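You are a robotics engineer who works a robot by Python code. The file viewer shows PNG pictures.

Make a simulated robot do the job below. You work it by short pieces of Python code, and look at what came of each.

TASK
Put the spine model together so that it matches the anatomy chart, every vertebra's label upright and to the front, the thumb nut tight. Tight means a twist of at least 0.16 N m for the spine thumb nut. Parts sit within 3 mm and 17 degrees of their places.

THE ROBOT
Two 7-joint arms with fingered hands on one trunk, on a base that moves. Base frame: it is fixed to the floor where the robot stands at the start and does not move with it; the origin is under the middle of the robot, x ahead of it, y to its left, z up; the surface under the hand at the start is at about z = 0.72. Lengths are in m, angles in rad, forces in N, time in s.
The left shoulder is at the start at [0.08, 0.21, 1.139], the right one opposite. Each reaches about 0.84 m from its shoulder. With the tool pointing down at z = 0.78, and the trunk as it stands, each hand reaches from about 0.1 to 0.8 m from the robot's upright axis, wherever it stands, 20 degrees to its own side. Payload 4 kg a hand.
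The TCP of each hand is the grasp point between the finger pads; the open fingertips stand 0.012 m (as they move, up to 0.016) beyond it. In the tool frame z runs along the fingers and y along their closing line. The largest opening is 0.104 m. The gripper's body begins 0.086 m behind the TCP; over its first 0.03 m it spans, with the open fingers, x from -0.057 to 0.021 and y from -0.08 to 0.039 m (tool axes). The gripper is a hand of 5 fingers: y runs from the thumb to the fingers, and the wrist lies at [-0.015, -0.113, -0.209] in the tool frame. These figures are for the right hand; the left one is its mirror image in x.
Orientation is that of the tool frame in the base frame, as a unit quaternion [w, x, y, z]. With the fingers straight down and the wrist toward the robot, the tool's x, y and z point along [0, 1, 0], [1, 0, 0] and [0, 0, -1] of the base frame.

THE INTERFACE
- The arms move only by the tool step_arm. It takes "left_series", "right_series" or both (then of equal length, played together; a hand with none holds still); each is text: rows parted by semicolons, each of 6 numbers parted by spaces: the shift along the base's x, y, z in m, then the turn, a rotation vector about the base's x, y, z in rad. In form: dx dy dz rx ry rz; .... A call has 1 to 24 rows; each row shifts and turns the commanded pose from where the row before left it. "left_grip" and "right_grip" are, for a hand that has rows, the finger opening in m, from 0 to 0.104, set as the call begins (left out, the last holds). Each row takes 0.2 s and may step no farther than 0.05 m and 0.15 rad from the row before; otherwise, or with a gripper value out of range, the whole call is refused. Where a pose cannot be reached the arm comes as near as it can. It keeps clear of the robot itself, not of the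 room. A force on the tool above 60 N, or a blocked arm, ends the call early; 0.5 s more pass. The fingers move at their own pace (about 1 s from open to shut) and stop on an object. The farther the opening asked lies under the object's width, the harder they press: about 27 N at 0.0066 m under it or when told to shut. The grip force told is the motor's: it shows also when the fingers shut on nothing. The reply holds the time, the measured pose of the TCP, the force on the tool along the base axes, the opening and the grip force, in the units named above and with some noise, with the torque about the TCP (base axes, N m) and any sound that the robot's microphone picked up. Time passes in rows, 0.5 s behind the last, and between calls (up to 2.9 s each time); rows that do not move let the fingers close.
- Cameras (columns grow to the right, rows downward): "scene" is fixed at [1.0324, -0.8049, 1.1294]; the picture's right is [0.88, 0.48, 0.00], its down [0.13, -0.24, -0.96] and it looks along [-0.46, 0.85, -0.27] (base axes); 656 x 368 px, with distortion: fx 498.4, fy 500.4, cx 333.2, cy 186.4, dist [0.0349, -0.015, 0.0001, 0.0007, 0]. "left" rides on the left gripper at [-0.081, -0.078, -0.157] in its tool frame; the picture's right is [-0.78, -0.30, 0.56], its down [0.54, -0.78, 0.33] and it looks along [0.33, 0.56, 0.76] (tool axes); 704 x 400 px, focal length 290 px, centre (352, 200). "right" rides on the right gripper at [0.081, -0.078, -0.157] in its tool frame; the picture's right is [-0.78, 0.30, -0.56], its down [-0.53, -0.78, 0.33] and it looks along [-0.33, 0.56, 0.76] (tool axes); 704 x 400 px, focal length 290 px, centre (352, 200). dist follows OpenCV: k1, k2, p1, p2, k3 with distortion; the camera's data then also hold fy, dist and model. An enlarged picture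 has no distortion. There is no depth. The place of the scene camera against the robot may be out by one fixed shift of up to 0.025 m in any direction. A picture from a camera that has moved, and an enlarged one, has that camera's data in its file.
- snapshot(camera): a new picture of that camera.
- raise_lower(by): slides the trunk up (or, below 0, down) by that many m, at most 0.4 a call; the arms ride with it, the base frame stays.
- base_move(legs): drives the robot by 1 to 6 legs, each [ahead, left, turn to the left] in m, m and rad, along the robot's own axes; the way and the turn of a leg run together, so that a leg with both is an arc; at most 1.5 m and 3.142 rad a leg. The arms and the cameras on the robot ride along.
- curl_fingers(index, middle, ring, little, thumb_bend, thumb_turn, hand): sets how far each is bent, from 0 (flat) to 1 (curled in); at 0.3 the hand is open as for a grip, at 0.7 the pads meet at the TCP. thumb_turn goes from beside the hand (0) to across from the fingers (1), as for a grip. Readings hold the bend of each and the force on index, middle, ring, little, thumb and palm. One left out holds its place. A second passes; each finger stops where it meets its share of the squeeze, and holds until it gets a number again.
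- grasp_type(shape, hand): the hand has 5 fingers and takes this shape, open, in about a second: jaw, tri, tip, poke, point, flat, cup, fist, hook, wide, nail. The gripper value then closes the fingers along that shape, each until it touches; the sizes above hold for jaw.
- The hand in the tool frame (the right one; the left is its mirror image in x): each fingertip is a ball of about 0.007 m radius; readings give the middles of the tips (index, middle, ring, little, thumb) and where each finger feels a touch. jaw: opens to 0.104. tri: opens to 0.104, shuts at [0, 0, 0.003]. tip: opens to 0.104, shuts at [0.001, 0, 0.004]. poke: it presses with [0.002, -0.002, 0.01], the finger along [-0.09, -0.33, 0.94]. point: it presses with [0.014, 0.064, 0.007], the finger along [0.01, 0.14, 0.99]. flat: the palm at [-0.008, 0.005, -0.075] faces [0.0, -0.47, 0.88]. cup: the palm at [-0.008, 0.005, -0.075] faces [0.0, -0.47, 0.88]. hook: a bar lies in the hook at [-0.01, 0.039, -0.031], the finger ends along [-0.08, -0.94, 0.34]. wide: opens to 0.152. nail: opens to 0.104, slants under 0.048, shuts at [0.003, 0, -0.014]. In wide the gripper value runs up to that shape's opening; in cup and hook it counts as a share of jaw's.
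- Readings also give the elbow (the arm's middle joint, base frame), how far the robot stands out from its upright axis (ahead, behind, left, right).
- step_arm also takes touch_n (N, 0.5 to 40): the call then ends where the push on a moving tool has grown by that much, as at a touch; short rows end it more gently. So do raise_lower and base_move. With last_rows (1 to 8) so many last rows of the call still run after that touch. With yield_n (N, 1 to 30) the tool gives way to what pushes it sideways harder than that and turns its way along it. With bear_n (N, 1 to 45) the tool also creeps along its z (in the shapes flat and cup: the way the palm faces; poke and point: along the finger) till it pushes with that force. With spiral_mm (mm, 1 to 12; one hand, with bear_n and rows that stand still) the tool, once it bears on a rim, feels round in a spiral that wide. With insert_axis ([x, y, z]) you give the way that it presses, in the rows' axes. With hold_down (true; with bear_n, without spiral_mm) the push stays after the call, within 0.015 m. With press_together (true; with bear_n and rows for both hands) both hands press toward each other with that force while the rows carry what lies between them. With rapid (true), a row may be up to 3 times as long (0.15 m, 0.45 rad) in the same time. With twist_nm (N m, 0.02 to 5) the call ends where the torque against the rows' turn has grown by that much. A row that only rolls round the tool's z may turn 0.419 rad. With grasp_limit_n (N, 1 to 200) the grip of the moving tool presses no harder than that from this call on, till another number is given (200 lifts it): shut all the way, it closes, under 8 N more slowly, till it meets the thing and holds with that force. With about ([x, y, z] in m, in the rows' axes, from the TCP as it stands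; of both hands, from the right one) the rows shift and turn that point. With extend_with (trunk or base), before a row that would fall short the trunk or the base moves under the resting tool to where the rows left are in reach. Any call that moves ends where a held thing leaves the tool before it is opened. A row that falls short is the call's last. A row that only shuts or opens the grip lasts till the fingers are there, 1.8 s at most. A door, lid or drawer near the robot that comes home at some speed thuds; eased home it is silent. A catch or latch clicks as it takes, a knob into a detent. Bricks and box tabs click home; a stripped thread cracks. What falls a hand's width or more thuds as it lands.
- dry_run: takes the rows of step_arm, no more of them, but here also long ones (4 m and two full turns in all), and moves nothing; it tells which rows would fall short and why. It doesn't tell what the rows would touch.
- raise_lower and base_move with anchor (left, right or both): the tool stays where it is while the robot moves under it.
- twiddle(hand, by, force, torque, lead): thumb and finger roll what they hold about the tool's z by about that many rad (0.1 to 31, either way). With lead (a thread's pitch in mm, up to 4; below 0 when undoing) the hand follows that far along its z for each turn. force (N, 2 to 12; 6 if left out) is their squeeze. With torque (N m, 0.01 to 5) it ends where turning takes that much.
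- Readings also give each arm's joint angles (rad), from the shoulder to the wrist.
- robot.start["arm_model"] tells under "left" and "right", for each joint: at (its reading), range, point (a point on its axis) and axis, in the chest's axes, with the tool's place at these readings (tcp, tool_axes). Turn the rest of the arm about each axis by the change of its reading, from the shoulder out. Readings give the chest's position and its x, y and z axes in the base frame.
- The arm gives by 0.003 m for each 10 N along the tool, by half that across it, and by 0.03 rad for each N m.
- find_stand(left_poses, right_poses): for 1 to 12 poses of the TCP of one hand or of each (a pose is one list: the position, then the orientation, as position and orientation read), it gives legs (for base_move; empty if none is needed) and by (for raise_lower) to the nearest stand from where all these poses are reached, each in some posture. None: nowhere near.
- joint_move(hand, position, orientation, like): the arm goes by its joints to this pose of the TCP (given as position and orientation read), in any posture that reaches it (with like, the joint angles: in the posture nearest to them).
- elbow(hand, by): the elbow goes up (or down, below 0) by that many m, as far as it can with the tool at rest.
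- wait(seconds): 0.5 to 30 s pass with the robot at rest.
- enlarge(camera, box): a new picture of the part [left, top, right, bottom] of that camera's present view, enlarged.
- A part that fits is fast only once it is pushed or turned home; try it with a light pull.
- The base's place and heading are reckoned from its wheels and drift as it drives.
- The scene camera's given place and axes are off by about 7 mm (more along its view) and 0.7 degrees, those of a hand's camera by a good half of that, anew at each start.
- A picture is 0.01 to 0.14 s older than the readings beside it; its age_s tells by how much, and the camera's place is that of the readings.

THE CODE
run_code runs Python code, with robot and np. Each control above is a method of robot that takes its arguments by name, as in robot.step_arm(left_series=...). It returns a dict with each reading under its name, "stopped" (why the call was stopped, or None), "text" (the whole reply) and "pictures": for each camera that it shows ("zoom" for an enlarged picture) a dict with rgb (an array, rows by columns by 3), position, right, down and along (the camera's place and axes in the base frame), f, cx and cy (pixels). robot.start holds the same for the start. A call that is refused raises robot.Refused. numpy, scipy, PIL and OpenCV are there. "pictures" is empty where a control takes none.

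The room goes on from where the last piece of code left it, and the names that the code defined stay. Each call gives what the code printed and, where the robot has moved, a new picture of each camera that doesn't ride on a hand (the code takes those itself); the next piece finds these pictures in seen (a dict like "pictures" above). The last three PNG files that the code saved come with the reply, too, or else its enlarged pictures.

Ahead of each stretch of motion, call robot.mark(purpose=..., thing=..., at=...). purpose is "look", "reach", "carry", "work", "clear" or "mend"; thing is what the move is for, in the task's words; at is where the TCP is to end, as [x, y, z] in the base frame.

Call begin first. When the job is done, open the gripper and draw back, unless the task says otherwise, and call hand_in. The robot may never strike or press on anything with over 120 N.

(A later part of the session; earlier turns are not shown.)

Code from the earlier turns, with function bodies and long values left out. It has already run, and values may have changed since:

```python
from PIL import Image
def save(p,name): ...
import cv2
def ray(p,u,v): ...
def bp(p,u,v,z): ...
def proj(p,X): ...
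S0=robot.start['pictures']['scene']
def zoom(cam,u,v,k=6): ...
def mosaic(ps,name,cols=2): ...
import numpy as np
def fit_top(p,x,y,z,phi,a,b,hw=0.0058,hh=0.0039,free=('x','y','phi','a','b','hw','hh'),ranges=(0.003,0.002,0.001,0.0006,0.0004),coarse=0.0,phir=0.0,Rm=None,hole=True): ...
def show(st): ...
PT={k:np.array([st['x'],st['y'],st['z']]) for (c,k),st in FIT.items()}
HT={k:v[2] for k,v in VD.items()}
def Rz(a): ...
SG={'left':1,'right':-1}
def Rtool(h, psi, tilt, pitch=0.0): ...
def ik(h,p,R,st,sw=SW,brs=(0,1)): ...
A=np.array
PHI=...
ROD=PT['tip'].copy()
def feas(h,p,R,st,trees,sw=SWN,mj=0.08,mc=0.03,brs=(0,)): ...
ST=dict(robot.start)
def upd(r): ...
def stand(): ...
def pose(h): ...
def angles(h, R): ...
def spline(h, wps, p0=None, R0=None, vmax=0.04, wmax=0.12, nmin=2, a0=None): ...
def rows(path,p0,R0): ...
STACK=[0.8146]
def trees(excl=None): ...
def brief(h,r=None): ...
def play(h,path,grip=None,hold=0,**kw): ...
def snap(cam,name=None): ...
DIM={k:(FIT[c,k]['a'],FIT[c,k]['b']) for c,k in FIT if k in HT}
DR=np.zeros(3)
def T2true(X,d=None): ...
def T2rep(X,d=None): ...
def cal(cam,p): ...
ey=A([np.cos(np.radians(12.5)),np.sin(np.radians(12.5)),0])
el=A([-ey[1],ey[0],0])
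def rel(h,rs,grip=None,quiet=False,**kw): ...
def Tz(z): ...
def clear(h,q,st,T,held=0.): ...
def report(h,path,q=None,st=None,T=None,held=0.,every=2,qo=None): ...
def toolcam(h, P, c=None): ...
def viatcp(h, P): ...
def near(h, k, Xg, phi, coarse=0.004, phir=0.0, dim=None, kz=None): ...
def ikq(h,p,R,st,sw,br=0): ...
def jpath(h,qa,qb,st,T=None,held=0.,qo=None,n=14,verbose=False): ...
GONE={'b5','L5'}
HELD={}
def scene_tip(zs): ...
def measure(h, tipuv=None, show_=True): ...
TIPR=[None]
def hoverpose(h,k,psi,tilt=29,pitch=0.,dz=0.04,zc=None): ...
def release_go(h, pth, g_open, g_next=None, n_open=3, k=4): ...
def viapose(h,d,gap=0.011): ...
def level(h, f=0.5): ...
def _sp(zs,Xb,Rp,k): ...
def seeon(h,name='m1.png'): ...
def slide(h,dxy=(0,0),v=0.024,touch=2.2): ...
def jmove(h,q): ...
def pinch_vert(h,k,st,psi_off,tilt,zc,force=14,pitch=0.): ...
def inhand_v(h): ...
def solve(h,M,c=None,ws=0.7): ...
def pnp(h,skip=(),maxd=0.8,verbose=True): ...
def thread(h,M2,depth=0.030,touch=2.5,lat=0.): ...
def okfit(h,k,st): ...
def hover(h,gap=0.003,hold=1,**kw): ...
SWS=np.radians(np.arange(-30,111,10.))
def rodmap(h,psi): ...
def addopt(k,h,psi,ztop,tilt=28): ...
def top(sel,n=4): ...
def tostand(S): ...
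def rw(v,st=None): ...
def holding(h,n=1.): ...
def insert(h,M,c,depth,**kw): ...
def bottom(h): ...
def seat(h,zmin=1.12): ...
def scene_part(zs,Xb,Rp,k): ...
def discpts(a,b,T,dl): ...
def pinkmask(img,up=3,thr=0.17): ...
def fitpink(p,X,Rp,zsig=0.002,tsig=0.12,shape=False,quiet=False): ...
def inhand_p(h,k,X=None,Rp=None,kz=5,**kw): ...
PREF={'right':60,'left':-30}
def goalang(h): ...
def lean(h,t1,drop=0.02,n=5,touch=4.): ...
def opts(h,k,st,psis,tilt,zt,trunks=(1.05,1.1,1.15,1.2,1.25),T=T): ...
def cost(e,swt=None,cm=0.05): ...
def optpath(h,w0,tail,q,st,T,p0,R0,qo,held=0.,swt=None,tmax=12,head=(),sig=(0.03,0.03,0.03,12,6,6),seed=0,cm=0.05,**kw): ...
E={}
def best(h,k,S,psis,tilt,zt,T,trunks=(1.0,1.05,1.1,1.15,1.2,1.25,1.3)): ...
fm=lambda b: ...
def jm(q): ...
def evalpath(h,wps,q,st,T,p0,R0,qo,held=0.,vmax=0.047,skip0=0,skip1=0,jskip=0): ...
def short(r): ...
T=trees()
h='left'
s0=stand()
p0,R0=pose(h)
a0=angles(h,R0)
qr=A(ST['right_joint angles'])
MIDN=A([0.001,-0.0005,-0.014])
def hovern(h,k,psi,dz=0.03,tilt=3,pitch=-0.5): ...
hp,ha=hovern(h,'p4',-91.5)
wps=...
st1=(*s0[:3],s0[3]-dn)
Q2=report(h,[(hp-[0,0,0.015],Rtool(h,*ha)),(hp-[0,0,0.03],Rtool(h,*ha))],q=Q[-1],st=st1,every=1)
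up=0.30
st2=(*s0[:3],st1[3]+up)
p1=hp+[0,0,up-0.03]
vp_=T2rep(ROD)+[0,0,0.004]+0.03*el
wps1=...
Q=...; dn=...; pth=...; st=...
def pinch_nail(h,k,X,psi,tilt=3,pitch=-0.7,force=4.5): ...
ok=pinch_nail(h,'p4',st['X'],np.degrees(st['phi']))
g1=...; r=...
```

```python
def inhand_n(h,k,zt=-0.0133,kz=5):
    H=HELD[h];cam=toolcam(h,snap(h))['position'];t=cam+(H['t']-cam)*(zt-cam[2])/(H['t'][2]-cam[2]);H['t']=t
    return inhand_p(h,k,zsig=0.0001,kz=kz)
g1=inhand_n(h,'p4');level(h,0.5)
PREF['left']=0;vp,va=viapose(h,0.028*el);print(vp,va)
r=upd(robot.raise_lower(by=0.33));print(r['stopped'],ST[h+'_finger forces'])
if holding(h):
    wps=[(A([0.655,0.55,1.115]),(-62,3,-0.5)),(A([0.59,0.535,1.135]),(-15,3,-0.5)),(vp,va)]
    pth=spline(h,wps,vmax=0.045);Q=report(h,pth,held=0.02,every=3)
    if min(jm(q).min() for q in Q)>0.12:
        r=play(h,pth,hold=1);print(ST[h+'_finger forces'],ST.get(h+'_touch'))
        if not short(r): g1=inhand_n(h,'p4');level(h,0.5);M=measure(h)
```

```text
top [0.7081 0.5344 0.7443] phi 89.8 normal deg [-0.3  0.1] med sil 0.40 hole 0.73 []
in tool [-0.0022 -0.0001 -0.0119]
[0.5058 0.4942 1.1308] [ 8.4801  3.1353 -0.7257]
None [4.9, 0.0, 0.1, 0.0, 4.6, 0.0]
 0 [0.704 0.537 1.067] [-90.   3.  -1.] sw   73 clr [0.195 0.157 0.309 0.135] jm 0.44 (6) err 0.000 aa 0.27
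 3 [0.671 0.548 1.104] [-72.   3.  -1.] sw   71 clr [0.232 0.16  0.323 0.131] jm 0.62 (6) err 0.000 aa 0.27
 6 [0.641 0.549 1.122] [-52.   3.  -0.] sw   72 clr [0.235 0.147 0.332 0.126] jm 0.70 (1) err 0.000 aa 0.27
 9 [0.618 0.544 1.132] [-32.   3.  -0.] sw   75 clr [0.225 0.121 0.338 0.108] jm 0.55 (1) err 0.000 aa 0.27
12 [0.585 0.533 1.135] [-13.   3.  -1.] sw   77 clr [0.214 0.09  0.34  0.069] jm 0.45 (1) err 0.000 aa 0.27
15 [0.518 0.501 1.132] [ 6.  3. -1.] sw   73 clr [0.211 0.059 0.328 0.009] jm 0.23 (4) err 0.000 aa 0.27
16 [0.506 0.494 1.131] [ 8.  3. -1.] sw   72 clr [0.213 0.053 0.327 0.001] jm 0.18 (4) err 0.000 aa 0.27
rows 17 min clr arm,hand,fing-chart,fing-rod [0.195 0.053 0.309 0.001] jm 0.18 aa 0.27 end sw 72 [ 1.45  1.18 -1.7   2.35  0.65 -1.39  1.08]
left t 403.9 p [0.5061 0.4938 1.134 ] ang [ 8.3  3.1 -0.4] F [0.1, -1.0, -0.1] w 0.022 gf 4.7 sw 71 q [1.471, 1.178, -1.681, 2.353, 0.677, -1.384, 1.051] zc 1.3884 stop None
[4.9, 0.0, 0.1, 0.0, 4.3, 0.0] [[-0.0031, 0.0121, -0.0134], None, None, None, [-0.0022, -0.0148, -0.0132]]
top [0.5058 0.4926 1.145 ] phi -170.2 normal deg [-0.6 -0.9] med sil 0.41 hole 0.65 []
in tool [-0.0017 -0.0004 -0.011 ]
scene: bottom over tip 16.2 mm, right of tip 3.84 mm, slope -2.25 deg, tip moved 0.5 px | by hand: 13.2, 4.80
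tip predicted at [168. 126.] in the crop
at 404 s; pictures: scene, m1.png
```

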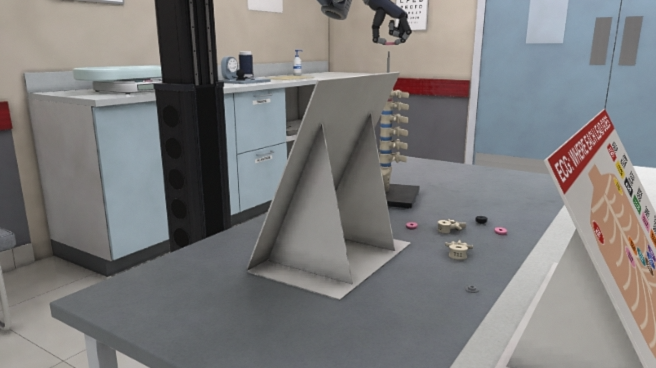

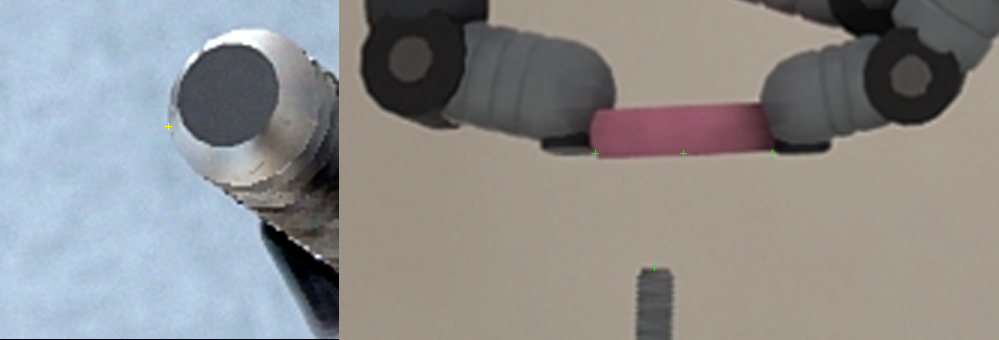

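```python
r=insert(h,M,(228,95),0.012)
def tipinhole(h,k):
    p,R=pose(h);X=p+R@HELD[h]['t'];u=proj(cal('scene',S0),ROD)[0];zs=zoom('scene',u[0],u[1],6)
    g=inhand_p(h,k,kz=6,zsig=0.0005);q=viatcp(h,g['z']);Rp=g['R'];Xb=g['X']-Rp[:,2]*0.007
    ut,dtu=scene_tip(zs);qs=cal('scene',zs);uv,sl,lr=scene_part(zs,T2true(Xb),Rz(DR[2])@Rp,k)
    def onplane(uv_,X):
        o,d=ray(qs,*uv_);n=qs['along']*[1,1,0];return o+d*((X-o)@n)/(d@n)
    Bs=onplane(uv,T2true(Xb));Ts=onplane(ut,ROD);o,d=ray(qs,*ut);rs_=np.cross(d,[0,0,1.]);rs_/=np.linalg.norm(rs_);dz=(Ts-Bs)[2]
    print('scene: tip over bottom %.1f, disc right of tip %.2f, slope %.1f'%(dz*1e3,(Bs-Ts)@rs_*1e3,sl))
    C=g['X']-Rp[:,2]*0.0035;Xt=A([C[0],C[1],Xb[2]+dz]);c=proj(q,Xt)[0];x0,y0=int(c[0])-110,int(c[1])-110
    o=np.clip((np.asarray(g['z']['rgb'])[y0:y0+220,x0:x0+220]/255.)**0.7*290,0,255).astype(np.uint8);o=cv2.resize(o,None,fx=2,fy=2,interpolation=cv2.INTER_CUBIC);cc=(c-[x0,y0])*2
    cv2.drawMarker(o,(int(cc[0]),int(cc[1])),(255,255,0),cv2.MARKER_CROSS,9,1);print('centred tip at',cc.round(0))
    s=cv2.resize(np.asarray(zs['rgb'])[int(ut[1])-50:int(ut[1])+60,int(ut[0])-80:int(ut[0])+80],None,fx=4,fy=4,interpolation=cv2.INTER_CUBIC)
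    Image.fromarray(np.hstack([o,s])).save('m2.png');return dict(q=q,xy0=A([x0,y0]),Xt=Xt,ds=(Bs-Ts)@rs_,rs=Rz(-DR[2])@rs_,dz=dz)
def tipoff(N,c):
    X=bp(N['q'],*(N['xy0']+A(c)/2.),N['Xt'][2]);e=(X-N['Xt'])*[1,1,0];print('rod - hole mm: AP %.2f lat %.2f; along scene right %.2f (scene says %.2f)'%(e@ey*1e3,e@el*1e3,e@N['rs']*1e3,-N['ds']*1e3));return e
N=tipinhole(h,'p4')
```

```text
tip [0.5128 0.4635 1.1218] vs expected [ 1.6 -1.6 -3. ] scene disagrees by 0.31 mm
turn deg [-1.1  2.   1.3]
left t 405.0 p [0.5124 0.4653 1.1202] ang [9.7 3.8 1.9] F [0.0, 0.4, -1.0] w 0.022 gf 4.5 sw 69 q [1.314, 1.126, -1.693, 2.309, 0.616, -1.473, 1.161] zc 1.3884 stop None
err mm [-0.5  0.7 -0.5] [4.7, 0.0, 0.0, 0.0, 4.4, 0.0]
scene: bottom over tip 2.7 mm, right of tip 0.31 mm, slope -0.25 deg, tip moved 0.6 px | by hand: -0.6, 0.92
tip predicted at [171. 127.] in the crop
correct mm [-0.23 -0.09]
left t 406.6 p [0.5133 0.466  1.1053] ang [9.8 3.8 1.7] F [0.1, -0.8, -0.1] w 0.022 gf 4.5 sw 68 q [1.339, 1.098, -1.758, 2.292, 0.559, -1.433, 1.159] zc 1.3884 stop None
hole - tip mm [  1.12   0.79 -12.44] [4.8, 0.1, 0.1, 0.0, 4.2, 0.1]
top [0.5132 0.465  1.1164] phi -167.9 normal deg [-0.3 -0.1] med sil 0.51 hole 1.07 []
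in tool [-0.0017 -0.0006 -0.011 ]
scene: tip over bottom 11.6, disc right of tip 0.48, slope -1.2
centred tip at [221. 221.]
at 407 s; pictures: scene, m1.png, m2.png
```

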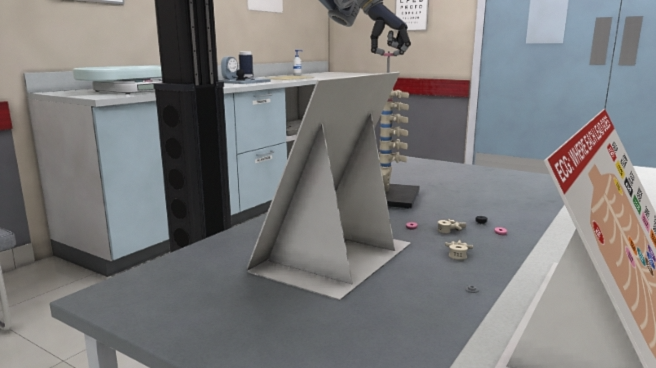

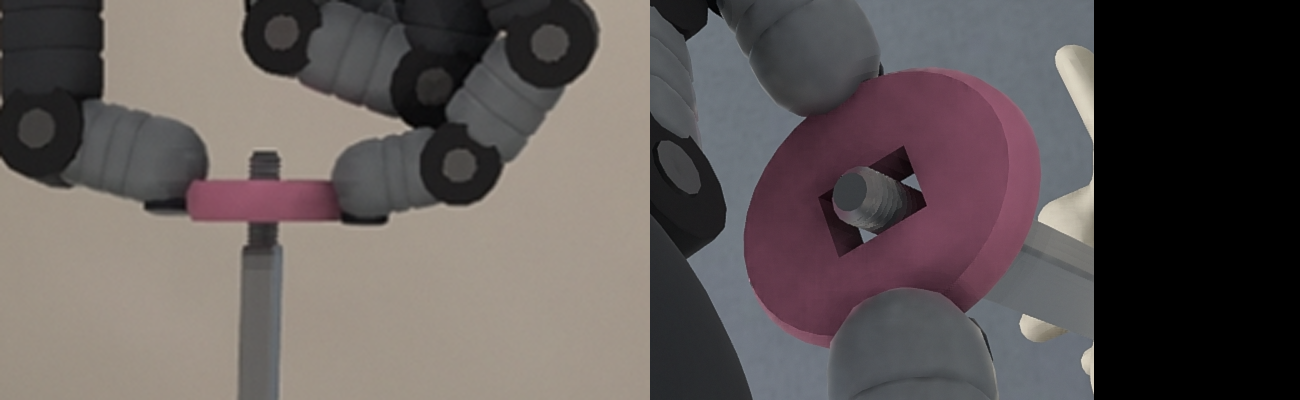

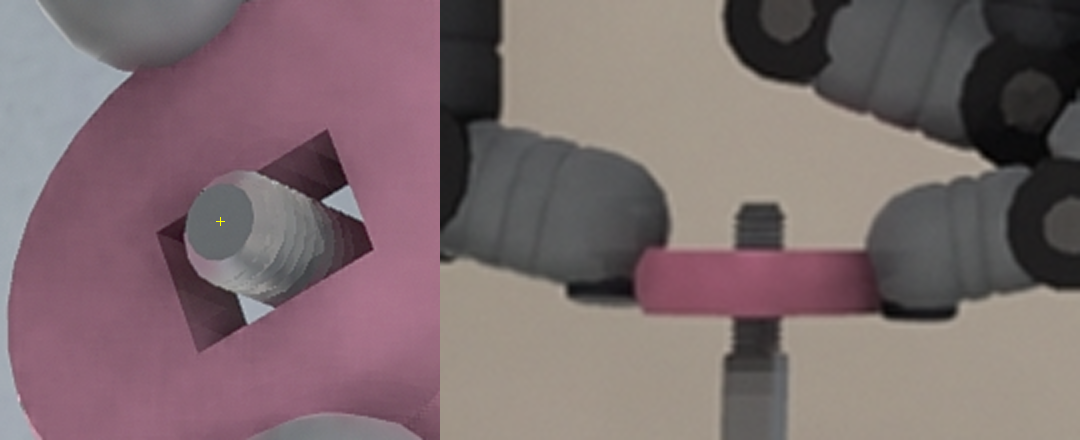

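```python
r=upd(robot.raise_lower(by=-0.052,touch_n=3));brief(h);print(ST[h+'_finger forces'],ST.get(h+'_touch'),bottom(h)-STACK[0])
p,R=pose(h);print('tip in tool',R.T@(TIPR[0]-p))
u=proj(cal('scene',S0),ROD-[0,0,0.015])[0];zs=zoom('scene',u[0],u[1],6);a=snap(h);v=proj(viatcp(h,a),TIPR[0]-[0,0,0.03])[0];zh=zoom(h,v[0],v[1],2.5)
mosaic([np.asarray(zs['rgb']),np.asarray(zh['rgb'])],'m1.png')
```

```text
left t 410.6 p [0.5134 0.4656 1.0541] ang [9.8 3.8 1.7] F [0.2, 0.2, 0.0] w 0.022 gf 4.6 sw 69 q [1.335, 1.108, -1.763, 2.292, 0.56, -1.428, 1.169] zc 1.3364 stop None
[4.8, 0.0, 0.0, 0.0, 4.4, 0.1] [[-0.0032, 0.0121, -0.0123], None, None, None, [-0.0021, -0.016, -0.013]] 0.036196393086270984
tip in tool [-0.0057 -0.0033 -0.0674]
at 411 s; pictures: scene, m1.png
```

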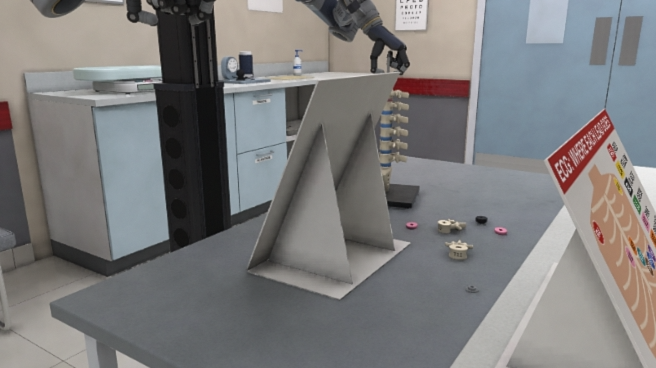

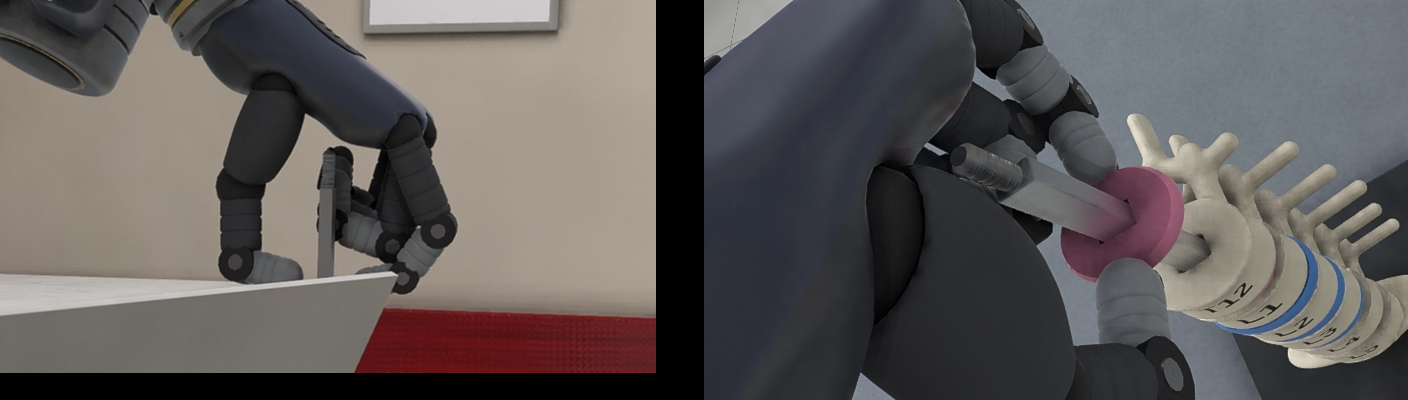

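```python
T=Tz(1.031);s0=stand();p0,R0=pose(h);a0=angles(h,R0);qa=A(ST['left_joint angles']);qr=A(ST['right_joint angles'])
hpL,haL=hoverpose('left','T11',11.6,27,0,dz=0.036,zc=0.013);print(hpL,haL)
for z in (1.05,1.1,1.15,1.18):
    row=[]
    for sw in (-30,-15,0,10,20,30,40):
        q=ikq(h,hpL-[0,0,0.036],Rtool(h,*haL),(*s0[:3],z),sw);row.append('-' if q is None else '%d:%.3f/%.2f'%(sw,clear(h,q,(*s0[:3],z),T)[0],jm(q).min()))
    print(z,row)
head=[(p0+[0,0,0.045]+0.003*el,a0),(p0+[0,0,0.078]+0.004*el+0.01*ey,a0)]
for mid in ((A([0.76,0.245,1.03]),(5,24,0)),(A([0.72,0.27,1.03]),(0,15,0)),(A([0.78,0.24,1.0]),(0,27,0))):
    pth=spline(h,head+[(A([0.62,0.37,1.14]),(8,10,0)),mid],vmax=0.045);Q=report(h,pth,every=0,T=T)
    for sw in (None,10):
        q=Q[-1] if sw is None else ikq(h,mid[0],Rtool(h,*mid[1]),s0,sw)
        print('   sw',sw,[clear(h,q,(*s0[:3],s0[3]-d),T)[:3].round(3).tolist() for d in (0,0.07,0.14,0.2)],'jm %.2f'%jm(q).min())
```

```text
[0.8005 0.1422 0.7717] (np.float64(10.224414219662254), 27, 0)
1.05 ['-30:0.022/0.93', '-15:0.032/0.93', '0:0.040/0.93', '10:0.042/0.93', '20:0.022/0.93', '30:0.003/0.93', '40:-0.014/0.93']
1.1 ['-30:0.024/0.81', '-15:0.032/0.81', '0:0.038/0.81', '10:0.041/0.81', '20:0.029/0.81', '30:0.012/0.81', '40:-0.004/0.81']
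1.15 ['-30:0.027/0.63', '-15:0.033/0.63', '0:0.036/0.63', '10:0.038/0.63', '20:0.036/0.63', '30:0.022/0.63', '40:0.010/0.63']
1.18 ['-30:0.029/0.46', '-15:0.033/0.46', '0:0.035/0.46', '10:0.037/0.46', '20:0.038/0.46', '30:0.031/0.46', '40:0.021/0.46']
rows 12 min clr arm,hand,fing-chart,fing-rod [ 0.038 -0.007  0.085  0.007] jm 0.21 aa 0.27 end sw 65 [ 0.33  1.11 -1.35  1.21  0.7  -0.92  1.19]
   sw None [[0.038, 0.093, 0.089], [-0.019, 0.052, 0.111], [-0.022, 0.024, 0.136], [-0.041, 0.038, 0.132]] jm 1.05
   sw 10 [[0.033, 0.093, 0.089], [0.024, 0.052, 0.111], [0.009, 0.024, 0.136], [0.009, 0.038, 0.132]] jm 0.86
rows 11 min clr arm,hand,fing-chart,fing-rod [ 0.047 -0.007  0.089  0.008] jm 0.21 aa 0.27 end sw 68 [ 0.42  1.14 -1.44  1.38  0.68 -1.06  1.14]
   sw None [[0.047, 0.091, 0.089], [-0.021, 0.05, 0.102], [-0.035, 0.022, 0.12], [-0.035, 0.022, 0.139]] jm 0.95
   sw 10 [[0.037, 0.091, 0.089], [0.033, 0.05, 0.102], [0.013, 0.022, 0.12], [0.013, 0.022, 0.139]] jm 0.69
rows 13 min clr arm,hand,fing-chart,fing-rod [ 0.022 -0.007  0.094  0.007] jm 0.21 aa 0.27 end sw 64 [ 0.29  1.08 -1.33  1.02  0.85 -0.74  0.96]
   sw None [[0.022, 0.096, 0.113], [-0.022, 0.05, 0.138], [-0.022, 0.051, 0.145], [-0.037, 0.069, 0.136]] jm 1.09
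   sw 10 [[0.02, 0.096, 0.113], [0.009, 0.05, 0.138], [-0.003, 0.051, 0.145], [-0.003, 0.069, 0.136]] jm 1.01
at 411 s; pictures: none, as the robot has not moved
```

```python
pth0=spline(h,[(p0+[0,0,0.045]+0.003*el,a0),(p0+[0,0,0.08]+0.004*el+0.006*ey,a0),(p0+[0,0,0.088]-0.04*el+0.025*ey,a0)],vmax=0.04);Q0=report(h,pth0,every=1,T=T)
zt=1.16;dn=s0[3]-zt;st1=(*s0[:3],zt)
for mid in ((A([0.54,0.30,1.04]),(8,10,0)),(A([0.58,0.30,1.04]),(5,8,0)),(A([0.58,0.31,1.0]),(5,8,0))):
  for sw in (-10,5,20):
    qb=ikq(h,mid[0],Rtool(h,*mid[1]),s0,sw);print(mid[0],sw,qb.round(2),'jm %.2f'%jm(qb).min(),jpath(h,Q0[-1],qb,s0,T,0.,qr))
    print('     down',A([clear(h,qb,(*s0[:3],s0[3]-d),T) for d in np.linspace(0,dn,6)]).min(0).round(3))
    e=evalpath(h,[(A([0.68,0.275,0.83]),(8,14,0)),(A([0.765,0.21,0.805]),(10,22,0)),(hpL,haL)],qb,st1,T,mid[0]-[0,0,dn],Rtool(h,*mid[1]),qr);print('     in',e['c'].round(3),'jm %.2f sw %.0f aa %.2f'%(e['jm'],e['sw'],e['aa']))
```

```text
0 [0.513 0.467 1.071] [10.  4.  2.] sw   69 clr [ 0.152 -0.009  0.293  0.014] jm 0.23 (4) err 0.000 aa 0.27
 1 [0.513 0.469 1.101] [10.  4.  2.] sw   69 clr [0.173 0.02  0.299 0.015] jm 0.21 (4) err 0.000 aa 0.27
 2 [0.52  0.47  1.136] [10.  4.  2.] sw   69 clr [0.195 0.055 0.303 0.012] jm 0.23 (4) err 0.000 aa 0.27
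 3 [0.538 0.446 1.142] [10.  4.  2.] sw   71 clr [0.189 0.061 0.277 0.026] jm 0.29 (4) err 0.000 aa 0.27
 4 [0.546 0.432 1.142] [10.  4.  2.] sw   73 clr [0.183 0.066 0.261 0.04 ] jm 0.33 (4) err 0.000 aa 0.27
rows 5 min clr arm,hand,fing-chart,fing-rod [ 0.152 -0.009  0.261  0.012] jm 0.21 aa 0.27 end sw 73 [ 0.97  1.33 -1.36  2.21  0.9  -1.66  1.29]
[0.54 0.3  1.04] -10 [-1.2   0.24  0.74  2.07 -0.38 -1.59  0.5 ] jm 0.41 clr [0.022 0.066 0.083 0.04 ] aa 0.23 dev 0.26 sink 0.000 len 0.57 dq 2.17
     down [0.081 0.063 0.104 0.076]
     in [0.02  0.005 0.084 0.081] jm 0.46 sw -37 aa 0.23
[0.54 0.3  1.04] 5 [-0.15  0.2  -0.42  2.07 -0.23 -1.66  0.71] jm 0.35 clr [0.08  0.066 0.105 0.04 ] aa 0.24 dev 0.13 sink 0.000 len 0.32 dq 1.13
     down [0.063 0.063 0.104 0.076]
     in [0.031 0.005 0.084 0.081] jm 0.38 sw 14 aa 0.26
[0.54 0.3  1.04] 20 [ 0.43  0.37 -1.12  2.07 -0.07 -1.7   0.94] jm 0.31 clr [0.09  0.066 0.122 0.04 ] aa 0.24 dev 0.05 sink 0.000 len 0.20 dq 0.97
     down [0.065 0.063 0.104 0.076]
     in [-0.012  0.005  0.084  0.081] jm 0.35 sw 40 aa 0.26
[0.58 0.3  1.04] -10 [-0.91  0.34  0.52  1.94 -0.33 -1.57  0.39] jm 0.43 clr [0.025 0.066 0.087 0.04 ] aa 0.26 dev 0.24 sink 0.000 len 0.52 dq 1.89
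     down [0.069 0.064 0.1   0.091]
     in [0.022 0.005 0.084 0.101] jm 0.48 sw -27 aa 0.24
[0.58 0.3  1.04] 5 [-0.22  0.31 -0.28  1.94 -0.18 -1.63  0.6 ] jm 0.38 clr [0.068 0.066 0.097 0.04 ] aa 0.27 dev 0.14 sink 0.000 len 0.34 dq 1.20
     down [0.058 0.064 0.1   0.091]
     in [0.031 0.005 0.084 0.101] jm 0.42 sw 9 aa 0.27
[0.58 0.3  1.04] 20 [ 0.28  0.43 -0.89  1.94 -0.02 -1.65  0.81] jm 0.36 clr [0.072 0.066 0.111 0.04 ] aa 0.27 dev 0.07 sink 0.000 len 0.23 dq 0.92
     down [0.061 0.064 0.1   0.091]
     in [-0.001  0.005  0.084  0.101] jm 0.41 sw 34 aa 0.27
[0.58 0.31 1.  ] -10 [-1.05  0.25  0.71  1.9  -0.3  -1.43  0.4 ] jm 0.58 clr [0.03  0.066 0.067 0.04 ] aa 0.26 dev 0.26 sink 0.000 len 0.60 dq 2.07
     down [0.076 0.053 0.11  0.083]
     in [0.021 0.003 0.084 0.096] jm 0.59 sw -34 aa 0.23
[0.58 0.31 1.  ] 5 [-0.08  0.21 -0.39  1.9  -0.17 -1.48  0.61] jm 0.53 clr [0.072 0.066 0.102 0.04 ] aa 0.27 dev 0.14 sink 0.000 len 0.35 dq 1.13
     down [0.063 0.053 0.11  0.083]
     in [0.031 0.003 0.084 0.096] jm 0.53 sw 14 aa 0.27
[0.58 0.31 1.  ] 20 [ 0.49  0.36 -1.09  1.9  -0.03 -1.5   0.82] jm 0.50 clr [0.068 0.066 0.119 0.04 ] aa 0.27 dev 0.06 sink 0.000 len 0.23 dq 0.98
     down [0.059 0.053 0.11  0.083]
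     in [-0.011  0.003  0.084  0.096] jm 0.52 sw 39 aa 0.27
at 411 s; pictures: none, as the robot has not moved
```

```python
res={}
for nm,mid in (('a',(A([0.60,0.285,1.04]),(8,20,0))),('b',(A([0.63,0.29,1.05]),(5,20,0)))):
    qb=ikq(h,mid[0],Rtool(h,*mid[1]),s0,8);print(nm,qb.round(2),'jm %.2f'%jm(qb).min(),jpath(h,Q0[-1],qb,s0,T,0.,qr))
    print('     down',A([clear(h,qb,(*s0[:3],s0[3]-d),T) for d in np.linspace(0,dn,6)]).min(0).round(3))
    e=optpath(h,[(A([0.71,0.27,0.83]),(8,24,0)),(A([0.785,0.21,0.80]),(10,27,0))],[(hpL,haL)],qb,st1,T,mid[0]-[0,0,dn],Rtool(h,*mid[1]),qr,tmax=15,sig=(0.015,0.015,0.012,6,4,3),vmax=0.04,cm=0.04)
    res[nm]=(mid,qb,e);report(h,e['pth'],q=qb,st=st1,T=T,every=1)
```

```text
a [ 0.01  0.3  -0.46  1.91 -0.01 -1.47  0.75] jm 0.54 clr [0.071 0.066 0.092 0.04 ] aa 0.27 dev 0.12 sink 0.000 len 0.31 dq 1.03
     down [0.053 0.051 0.084 0.107]
it 202 cost 1.40 rows 9 clr [0.022 0.033 0.084 0.116] aa 0.27 jm 0.60 sw 21 err 0.000 jv 0.20
[[0.717, 0.271, 0.81, 13.849, 26.024, -4.069], [0.772, 0.215, 0.789, 14.19, 28.584, -3.153]]
 0 [0.616 0.285 0.856] [ 9. 21. -1.] sw    8 clr [0.048 0.049 0.09  0.116] jm 0.60 (6) err 0.000 aa 0.27
 1 [0.644 0.283 0.842] [11. 22. -2.] sw    9 clr [0.042 0.038 0.098 0.135] jm 0.71 (6) err 0.000 aa 0.27
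 2 [0.679 0.279 0.826] [13. 24. -3.] sw   10 clr [0.031 0.036 0.115 0.163] jm 0.85 (6) err 0.000 aa 0.27
 3 [0.714 0.272 0.811] [14. 26. -4.] sw   11 clr [0.023 0.034 0.136 0.192] jm 0.97 (6) err 0.000 aa 0.27
 4 [0.745 0.251 0.8  ] [14. 28. -4.] sw   13 clr [0.022 0.033 0.123 0.227] jm 1.06 (6) err 0.000 aa 0.27
 5 [0.768 0.221 0.791] [14. 29. -3.] sw   15 clr [0.026 0.04  0.107 0.265] jm 1.14 (6) err 0.000 aa 0.27
 6 [0.786 0.188 0.782] [13. 28. -2.] sw   17 clr [0.032 0.046 0.094 0.302] jm 1.05 (4) err 0.000 aa 0.27
 7 [0.796 0.159 0.775] [11. 28. -1.] sw   19 clr [0.033 0.037 0.086 0.331] jm 0.86 (4) err 0.000 aa 0.27
 8 [0.801 0.142 0.772] [10. 27.  0.] sw   20 clr [0.032 0.034 0.084 0.346] jm 0.74 (4) err 0.000 aa 0.27
rows 9 min clr arm,hand,fing-chart,fing-rod [0.022 0.033 0.084 0.116] jm 0.60 aa 0.27 end sw 20 [-0.33  0.93 -0.41  0.57  0.1  -0.71  1.03]
b [-0.02  0.4  -0.35  1.82  0.08 -1.47  0.64] jm 0.54 clr [0.06  0.066 0.097 0.04 ] aa 0.27 dev 0.12 sink 0.000 len 0.32 dq 1.01
     down [0.031 0.035 0.092 0.126]
it 237 cost 1.18 rows 10 clr [0.033 0.034 0.084 0.127] aa 0.27 jm 0.55 sw 18 err 0.000 jv 0.21
[[0.668, 0.274, 0.857, 19.496, 27.942, 0.907], [0.755, 0.234, 0.79, 24.423, 34.95, 3.089]]
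 0 [0.634 0.289 0.873] [ 8. 21.  0.] sw    8 clr [0.033 0.037 0.098 0.127] jm 0.55 (6) err 0.000 aa 0.27
 1 [0.643 0.285 0.87 ] [13. 24.  0.] sw    8 clr [0.037 0.039 0.095 0.131] jm 0.59 (6) err 0.000 aa 0.27
 2 [0.661 0.277 0.861] [18. 27.  1.] sw    8 clr [0.04  0.043 0.093 0.145] jm 0.66 (6) err 0.000 aa 0.27
 3 [0.691 0.265 0.84 ] [22. 31.  2.] sw    8 clr [0.039 0.037 0.106 0.172] jm 0.80 (6) err 0.000 aa 0.27
 4 [0.719 0.254 0.816] [23. 33.  2.] sw    9 clr [0.033 0.034 0.116 0.2  ] jm 0.93 (6) err 0.000 aa 0.27
 5 [0.748 0.239 0.794] [24. 35.  3.] sw   10 clr [0.034 0.046 0.109 0.231] jm 1.06 (6) err 0.000 aa 0.27
 6 [0.772 0.212 0.781] [23. 34.  3.] sw   12 clr [0.037 0.058 0.099 0.269] jm 1.14 (6) err 0.000 aa 0.27
 7 [0.788 0.179 0.774] [17. 31.  2.] sw   15 clr [0.041 0.044 0.09  0.307] jm 0.99 (4) err 0.000 aa 0.27
 8 [0.797 0.155 0.772] [13. 29.  1.] sw   17 clr [0.037 0.037 0.085 0.333] jm 0.83 (4) err 0.000 aa 0.27
 9 [0.801 0.142 0.772] [10. 27. -0.] sw   18 clr [0.034 0.034 0.084 0.346] jm 0.74 (4) err 0.000 aa 0.27
rows 10 min clr arm,hand,fing-chart,fing-rod [0.033 0.034 0.084 0.127] jm 0.55 aa 0.27 end sw 18 [-0.35  0.92 -0.37  0.57  0.08 -0.71  1.01]
at 411 s; pictures: none, as the robot has not moved
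```

```python
mid=(A([0.605,0.285,1.045]),(14,24,0));qb=ikq(h,mid[0],Rtool(h,*mid[1]),s0,7)
print(jpath(h,Q0[-1],qb,s0,T,0.,qr,n=8,verbose=True));print('down',A([clear(h,qb,(*s0[:3],s0[3]-d),T) for d in np.linspace(0,dn,6)]).min(0).round(3))
win=[(A([0.69,0.265,0.84]),(21,30,1)),(A([0.757,0.232,0.797]),(22,32,2)),(hpL+[-0.008,0.03,0.004],(15,29,1)),(hpL,haL)]
e=evalpath(h,win,qb,st1,T,mid[0]-[0,0,dn],Rtool(h,*mid[1]),qr,vmax=0.04);print('in',e['c'].round(3),'jm %.2f sw %.0f'%(e['jm'],e['sw']))
robot.mark(purpose='clear',thing='pink disc',at=[float(x) for x in pth0[-1][0]])
r=release_go(h,pth0,0.042,n_open=2)
a=snap(h);v=proj(viatcp(h,a),T2rep(A([ROD[0],ROD[1],1.02])))[0];print(v);save(zoom(h,v[0],v[1],3),'m1.png');print([l for l in r['text'].split('\n') if 'sound' in l or 'hear' in l or 'thud' in l])
```

```text
[0.546 0.432 1.142] [10.  4.  2.] [0.183 0.066 0.261 0.04 ]
[0.577 0.378 1.168] [ 6. 13. -4.] [0.161 0.105 0.209 0.103]
[0.599 0.336 1.188] [ 5. 21. -8.] [0.127 0.137 0.179 0.148]
[0.615 0.307 1.196] [  6.  27. -10.] [0.094 0.154 0.161 0.174]
[0.626 0.288 1.185] [  8.  31. -10.] [0.075 0.154 0.138 0.184]
[0.63  0.279 1.155] [10. 32. -7.] [0.073 0.141 0.112 0.182]
[0.624 0.277 1.107] [12. 30. -4.] [0.084 0.12  0.093 0.154]
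[0.605 0.285 1.045] [14. 24. -0.] [0.093 0.099 0.096 0.112]
clr [0.073 0.066 0.093 0.04 ] aa 0.27 dev 0.12 sink 0.000 len 0.32 dq 1.05
down [0.056 0.051 0.082 0.105]
in [0.028 0.029 0.084 0.115] jm 0.60 sw 21
left t 413.3 p [0.5452 0.4319 1.1421] ang [9.7 3.5 1.7] F [0.1, -0.1, -0.3] w 0.0415 gf 0.2 sw 71 q [0.991, 1.314, -1.356, 2.217, 0.892, -1.676, 1.267] zc 1.3365 stop None
[393.5947 319.933 ]
[]
at 413 s; pictures: scene, m1.png
```

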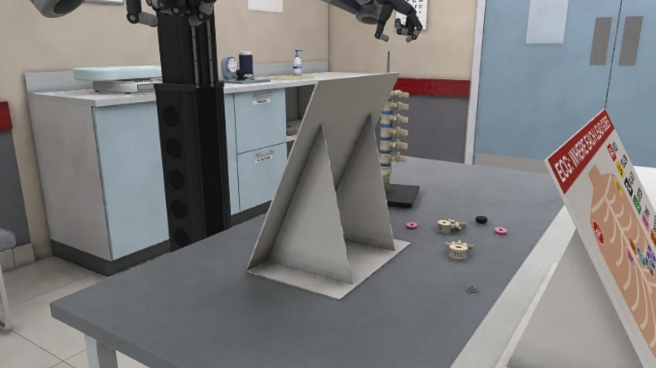

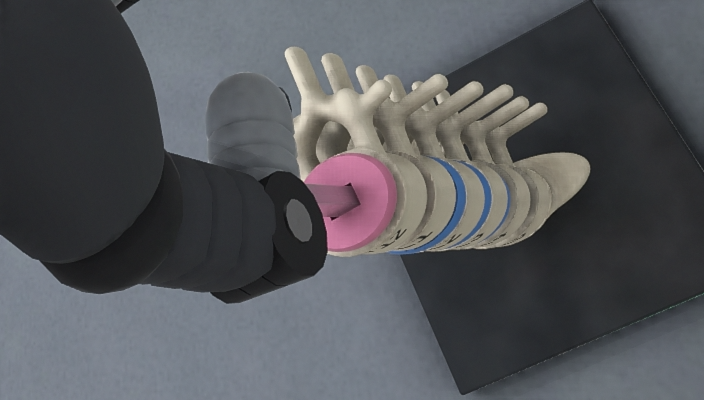

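```python
STACK[0]+=0.007;T=trees()
robot.mark(purpose='reach',thing='T11 vertebra',at=[float(x) for x in hpL])
s0=stand();qb=ikq(h,mid[0],Rtool(h,*mid[1]),s0,4);print(jpath(h,ST['left_joint angles'],qb,s0,T,0.,qr))
r=jmove(h,qb)
if not short(r):
    r=upd(robot.grasp_type(shape='tip',hand='left'))
    s0=stand();dn=s0[3]-1.16;q=A(ST['left_joint angles']);c=A([clear(h,q,(*s0[:3],s0[3]-d),T) for d in np.linspace(0,dn,6)]).min(0);print('down',c)
    if c.min()>0.035:
        r=upd(robot.raise_lower(by=-float(dn)));brief(h)
        pth=spline(h,win,vmax=0.04);Q=report(h,pth,every=1)
a=snap(h);save(a,'m1.png')
```

```text
clr [0.071 0.064 0.091 0.035] aa 0.27 dev 0.14 sink 0.000 len 0.36 dq 1.16
left t 416.0 p [0.6052 0.2852 1.0444] ang [13.9 23.9 -0.1] F [0.3, 0.6, -0.1] w 0.0415 gf 0.0 sw 4 q [-0.161, 0.257, -0.239, 1.937, -0.068, -1.44, 0.805] zc 1.3367 stop None
dq [ 0.01 -0.01  0.01  0.01  0.01  0.   -0.02]
down [0.0538 0.0452 0.0884 0.0993]
left t 419.7 p [0.6043 0.2852 0.8698] ang [14.  23.9  0.1] F [-0.4, 0.2, -0.4] w 0.0985 gf 0.0 sw 4 q [-0.168, 0.264, -0.23, 1.937, -0.066, -1.45, 0.803] zc 1.158 stop None
 0 [0.621 0.283 0.866] [16. 25.  0.] sw    4 clr [0.053 0.05  0.086 0.115] jm 0.59 (6) err 0.000 aa 0.27
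 1 [0.649 0.277 0.857] [19. 28.  1.] sw    4 clr [0.049 0.045 0.089 0.136] jm 0.67 (6) err 0.000 aa 0.27
 2 [0.683 0.267 0.843] [21. 30.  1.] sw    5 clr [0.044 0.039 0.102 0.166] jm 0.77 (6) err 0.000 aa 0.27
 3 [0.715 0.256 0.826] [22. 31.  1.] sw    5 clr [0.039 0.029 0.117 0.198] jm 0.88 (6) err 0.000 aa 0.27
 4 [0.744 0.242 0.806] [22. 32.  2.] sw    6 clr [0.039 0.037 0.112 0.229] jm 0.99 (6) err 0.000 aa 0.27
 5 [0.769 0.218 0.79 ] [21. 32.  2.] sw    7 clr [0.042 0.052 0.104 0.264] jm 1.09 (6) err 0.000 aa 0.27
 6 [0.787 0.186 0.779] [17. 30.  1.] sw    9 clr [0.047 0.046 0.094 0.302] jm 1.02 (4) err 0.000 aa 0.27
 7 [0.797 0.158 0.773] [13. 28.  1.] sw   11 clr [0.041 0.037 0.086 0.331] jm 0.84 (4) err 0.000 aa 0.27
 8 [0.801 0.142 0.772] [10. 27. -0.] sw   12 clr [0.032 0.034 0.084 0.346] jm 0.74 (4) err 0.000 aa 0.27
rows 9 min clr arm,hand,fing-chart,fing-rod [0.032 0.029 0.084 0.115] jm 0.59 aa 0.27 end sw 12 [-0.38  0.91 -0.25  0.58  0.01 -0.72  0.97]
at 420 s; pictures: scene, m1.png
```

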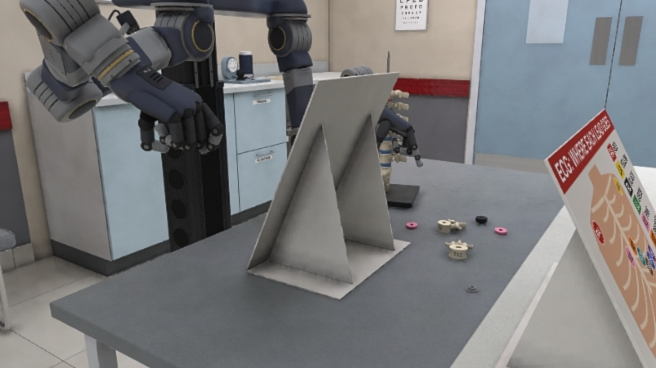

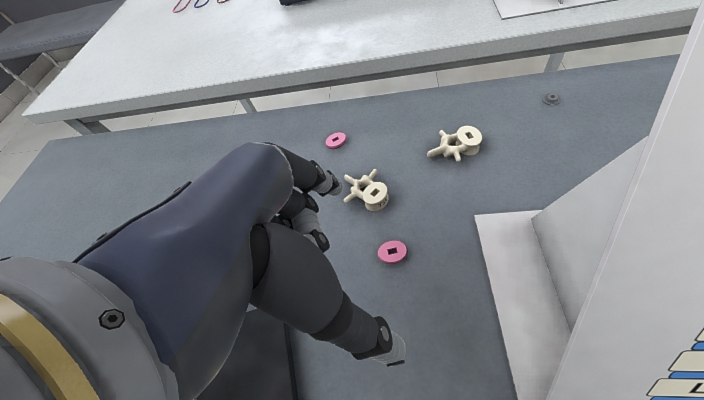

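```python
r=play(h,pth,grip=0.059)
if not short(r):
    print(clear(h,ST['left_joint angles'],stand(),T))
    st=near(h,'T11',T2rep(A([*PT['T11'][:2],0.7196+HT['T11']])),np.radians(PHI['T11'])-DR[2],coarse=0.008,phir=np.radians(10));print(show(st),okfit(h,'T11',st));save(st['p'],'m1.png')
```

```text
left t 422.0 p [0.8017 0.1417 0.7696] ang [10.3 26.9 -0. ] F [-0.4, -0.1, -0.4] w 0.0595 gf 0.0 sw 11 q [-0.374, 0.902, -0.23, 0.599, 0.007, -0.723, 0.948] zc 1.1576 stop None
[0.0368 0.0373 0.0864 0.3424]
x 0.8007 y 0.1401 z 0.7406 phi 100.8 2a 36.8 2b 29.4 hole 10.8 x 7.0 med 0.15 True
at 422 s; pictures: scene, m1.png
```

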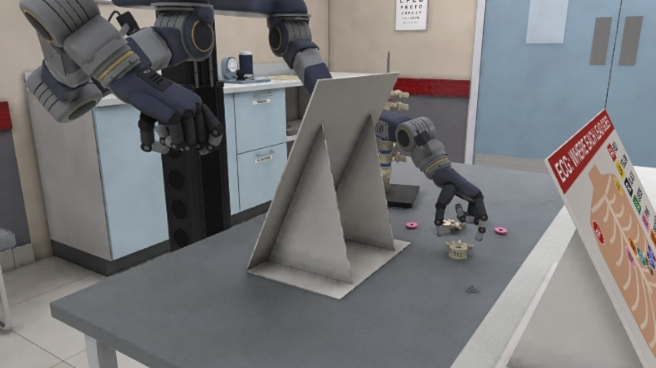

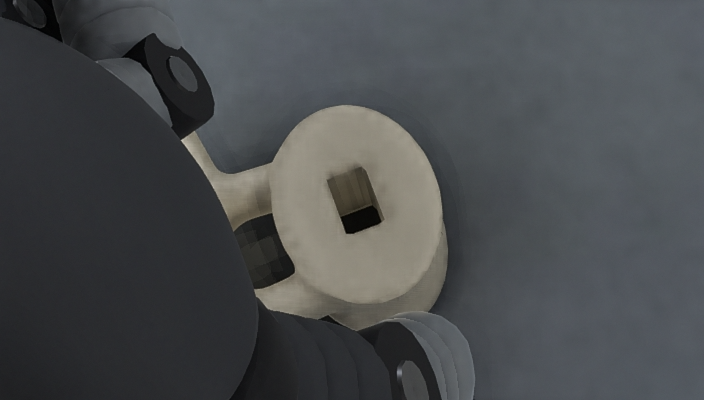

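```python
s2=pinch_vert('left','T11',st,0,27,0.0128);save(s2['p'],'m1.png')
vp,va=viapose('left',0.032*ey);print(vp,va)
p0,R0=pose(h);a0=angles(h,R0);s0=stand()
wout=[(p0+[0,0.002,0.03],a0),(p0+[-0.012,0.035,0.048],(15,29,1)),(A([0.757,0.232,0.805]),(22,32,2)),(A([0.69,0.268,0.842]),(21,30,1)),(A([0.60,0.29,0.875]),(10,26,0))]
pth=spline(h,wout,vmax=0.04);Q=report(h,pth,held=0.04,every=1)
up=0.16;st1=(*s0[:3],s0[3]+up);print('up',A([clear(h,Q[-1],(*s0[:3],s0[3]+d),T,0.04) for d in np.linspace(0,up,6)]).min(0).round(3))
E['c']=optpath('left',[(A([0.575,0.32,1.10]),(-20,26,0)),(A([0.555,0.37,1.155]),(-50,27,0))],[(vp+[0.003,-0.04,0.012],(va[0]+8,va[1],va[2])),(vp,va)],Q[-1],st1,T,pth[-1][0]+[0,0,up],pth[-1][1],qr,held=0.04,swt=(50,95),tmax=20,sig=(0.03,0.03,0.03,12,2,2),skip1=4,vmax=0.045)
Q2=report('left',E['c']['pth'],q=Q[-1],st=st1,held=0.04,every=1)
```

```text
err [ 0.983  -0.1762 -0.5815] F [0.7, 0.1, 0.6] [0.0, 0.0, 0.0, 0.1, 0.0, 0.0]
left t 425.8 p [0.8005 0.142  0.7362] ang [10.7 26.8  0. ] F [1.1, 0.2, 0.0] w 0.0308 gf 6.1 sw 11 q [-0.391, 0.911, -0.229, 0.464, -0.019, -0.599, 0.986] zc 1.1576 stop None
[6.5, 0.0, 0.1, 0.1, 6.4, 0.1] [[-0.0001, 0.0162, 0.0032], None, None, None, [0.0018, -0.0196, 0.0038]]
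x 0.7992 y 0.1410 z 0.7406 phi 98.1 2a 36.9 2b 29.6 hole 10.9 x 7.0 med 0.27
in tool [-0.0026 -0.0015 -0.0036]
[0.5437 0.4701 1.1524] [-76.2763  26.7666   0.036 ]
 0 [0.8   0.143 0.753] [11. 27.  0.] sw   11 clr [0.034 0.039 0.079 0.348] jm 0.67 (4) err 0.000 aa 0.27
 1 [0.796 0.157 0.776] [12. 28.  0.] sw   10 clr [0.039 0.035 0.086 0.332] jm 0.85 (4) err 0.000 aa 0.27
 2 [0.783 0.189 0.789] [17. 30.  1.] sw    8 clr [0.047 0.045 0.094 0.296] jm 1.08 (4) err 0.000 aa 0.27
 3 [0.766 0.221 0.8  ] [21. 32.  2.] sw    7 clr [0.043 0.046 0.103 0.259] jm 1.05 (6) err 0.000 aa 0.27
 4 [0.741 0.245 0.815] [22. 32.  2.] sw    6 clr [0.04  0.034 0.109 0.224] jm 0.95 (6) err 0.000 aa 0.27
 5 [0.711 0.26  0.832] [21. 31.  1.] sw    5 clr [0.039 0.031 0.111 0.191] jm 0.85 (6) err 0.000 aa 0.27
 6 [0.678 0.272 0.847] [20. 30.  1.] sw    4 clr [0.042 0.042 0.101 0.159] jm 0.75 (6) err 0.000 aa 0.27
 7 [0.644 0.282 0.861] [17. 28.  0.] sw    4 clr [0.042 0.037 0.091 0.13 ] jm 0.67 (6) err 0.000 aa 0.27
 8 [0.616 0.288 0.87 ] [13. 27.  0.] sw    3 clr [0.042 0.038 0.078 0.11 ] jm 0.60 (6) err 0.000 aa 0.27
 9 [0.6   0.29  0.875] [10. 26. -0.] sw    3 clr [0.045 0.037 0.073 0.1  ] jm 0.57 (6) err 0.000 aa 0.27
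rows 10 min clr arm,hand,fing-chart,fing-rod [0.034 0.031 0.073 0.1  ] jm 0.57 aa 0.27 end sw 3 [-0.15  0.25 -0.2   1.96  0.03 -1.44  0.72]
up [0.045 0.037 0.067 0.1  ]
it 215 cost 3.77 rows 26 clr [0.051 0.079 0.07  0.05 ] aa 0.26 jm -0.03 sw 38 err 0.000 jv 0.13
[[0.497, 0.25, 1.178, -41.831, 30.191, 0.329], [0.59, 0.378, 1.194, -3.625, 28.887, 3.633]]
 0 [0.594 0.287 1.041] [ 7. 26.  0.] sw    3 clr [0.084 0.079 0.07  0.106] jm 0.55 (6) err 0.000 aa 0.27
 1 [0.583 0.281 1.052] [ 2. 27.  0.] sw    3 clr [0.084 0.081 0.07  0.112] jm 0.51 (6) err 0.000 aa 0.27
 2 [0.569 0.275 1.066] [-5. 27.  0.] sw    3 clr [0.084 0.086 0.074 0.121] jm 0.44 (6) err 0.000 aa 0.27
 3 [0.555 0.269 1.081] [-12.  28.   0.] sw    3 clr [0.084 0.093 0.082 0.133] jm 0.37 (6) err 0.000 aa 0.26
 4 [0.542 0.263 1.097] [-18.  28.   0.] sw    4 clr [0.083 0.103 0.092 0.147] jm 0.29 (6) err 0.000 aa 0.26
 5 [0.529 0.258 1.115] [-25.  29.   0.] sw    4 clr [0.079 0.115 0.106 0.16 ] jm 0.21 (6) err 0.000 aa 0.26
 6 [0.516 0.254 1.135] [-32.  29.   0.] sw    5 clr [0.073 0.13  0.121 0.174] jm 0.13 (6) err 0.000 aa 0.26
 7 [0.503 0.251 1.159] [-38.  30.   0.] sw    7 clr [0.065 0.148 0.139 0.185] jm 0.06 (6) err 0.000 aa 0.26
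 8 [0.504 0.259 1.183] [-39.  30.   1.] sw    9 clr [0.051 0.162 0.152 0.184] jm 0.02 (6) err 0.000 aa 0.27
 9 [0.52  0.278 1.186] [-32.  30.   1.] sw   11 clr [0.052 0.152 0.151 0.166] jm 0.04 (6) err 0.000 aa 0.27
10 [0.537 0.299 1.188] [-26.  30.   2.] sw   14 clr [0.056 0.143 0.153 0.149] jm 0.06 (6) err 0.000 aa 0.27
11 [0.553 0.319 1.19 ] [-19.  30.   2.] sw   16 clr [0.064 0.134 0.159 0.134] jm 0.08 (6) err 0.000 aa 0.27
12 [0.569 0.341 1.192] [-12.  29.   3.] sw   19 clr [0.075 0.127 0.168 0.121] jm 0.11 (6) err 0.000 aa 0.27
13 [0.585 0.366 1.193] [-6. 29.  3.] sw   21 clr [0.088 0.123 0.183 0.11 ] jm 0.13 (6) err 0.000 aa 0.27
14 [0.587 0.39  1.192] [-8. 28.  3.] sw   23 clr [0.106 0.119 0.203 0.094] jm 0.15 (6) err 0.000 aa 0.27
15 [0.582 0.396 1.19 ] [-14.  28.   3.] sw   25 clr [0.118 0.117 0.208 0.086] jm 0.18 (6) err 0.000 aa 0.27
16 [0.577 0.399 1.188] [-21.  28.   2.] sw   27 clr [0.127 0.115 0.211 0.08 ] jm 0.21 (6) err 0.000 aa 0.27
17 [0.572 0.401 1.186] [-28.  28.   2.] sw   30 clr [0.133 0.111 0.214 0.075] jm 0.23 (6) err 0.000 aa 0.27
18 [0.567 0.403 1.183] [-34.  27.   1.] sw   32 clr [0.139 0.108 0.216 0.069] jm 0.24 (6) err 0.000 aa 0.27
19 [0.563 0.406 1.18 ] [-41.  27.   1.] sw   35 clr [0.144 0.104 0.219 0.064] jm 0.24 (6) err 0.000 aa 0.27
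20 [0.558 0.41  1.177] [-48.  27.   1.] sw   37 clr [0.148 0.1   0.223 0.057] jm 0.24 (6) err 0.000 aa 0.27
21 [0.554 0.414 1.173] [-55.  27.   0.] sw   40 clr [0.152 0.097 0.227 0.05 ] jm 0.23 (6) err 0.000 aa 0.27
22 [0.55  0.42  1.169] [-61.  27.   0.] sw   43 clr [0.157 0.093 0.233 0.042] jm 0.21 (6) err 0.000 aa 0.27
23 [0.547 0.429 1.165] [-68.  27.   0.] sw   47 clr [0.162 0.089 0.239 0.032] jm 0.19 (6) err 0.000 aa 0.27
24 [0.545 0.452 1.158] [-73.  27.   0.] sw   51 clr [0.175 0.085 0.256 0.014] jm 0.16 (6) err 0.000 aa 0.27
25 [0.544 0.47  1.152] [-76.  27.   0.] sw   55 clr [0.185 0.086 0.27  0.005] jm 0.15 (6) err 0.000 aa 0.27
rows 26 min clr arm,hand,fing-chart,fing-rod [0.051 0.079 0.07  0.005] jm 0.02 aa 0.26 end sw 55 [ 0.92  1.23 -1.06  1.37  1.92 -1.86 -0.6 ]
at 426 s; pictures: scene, m1.png
```

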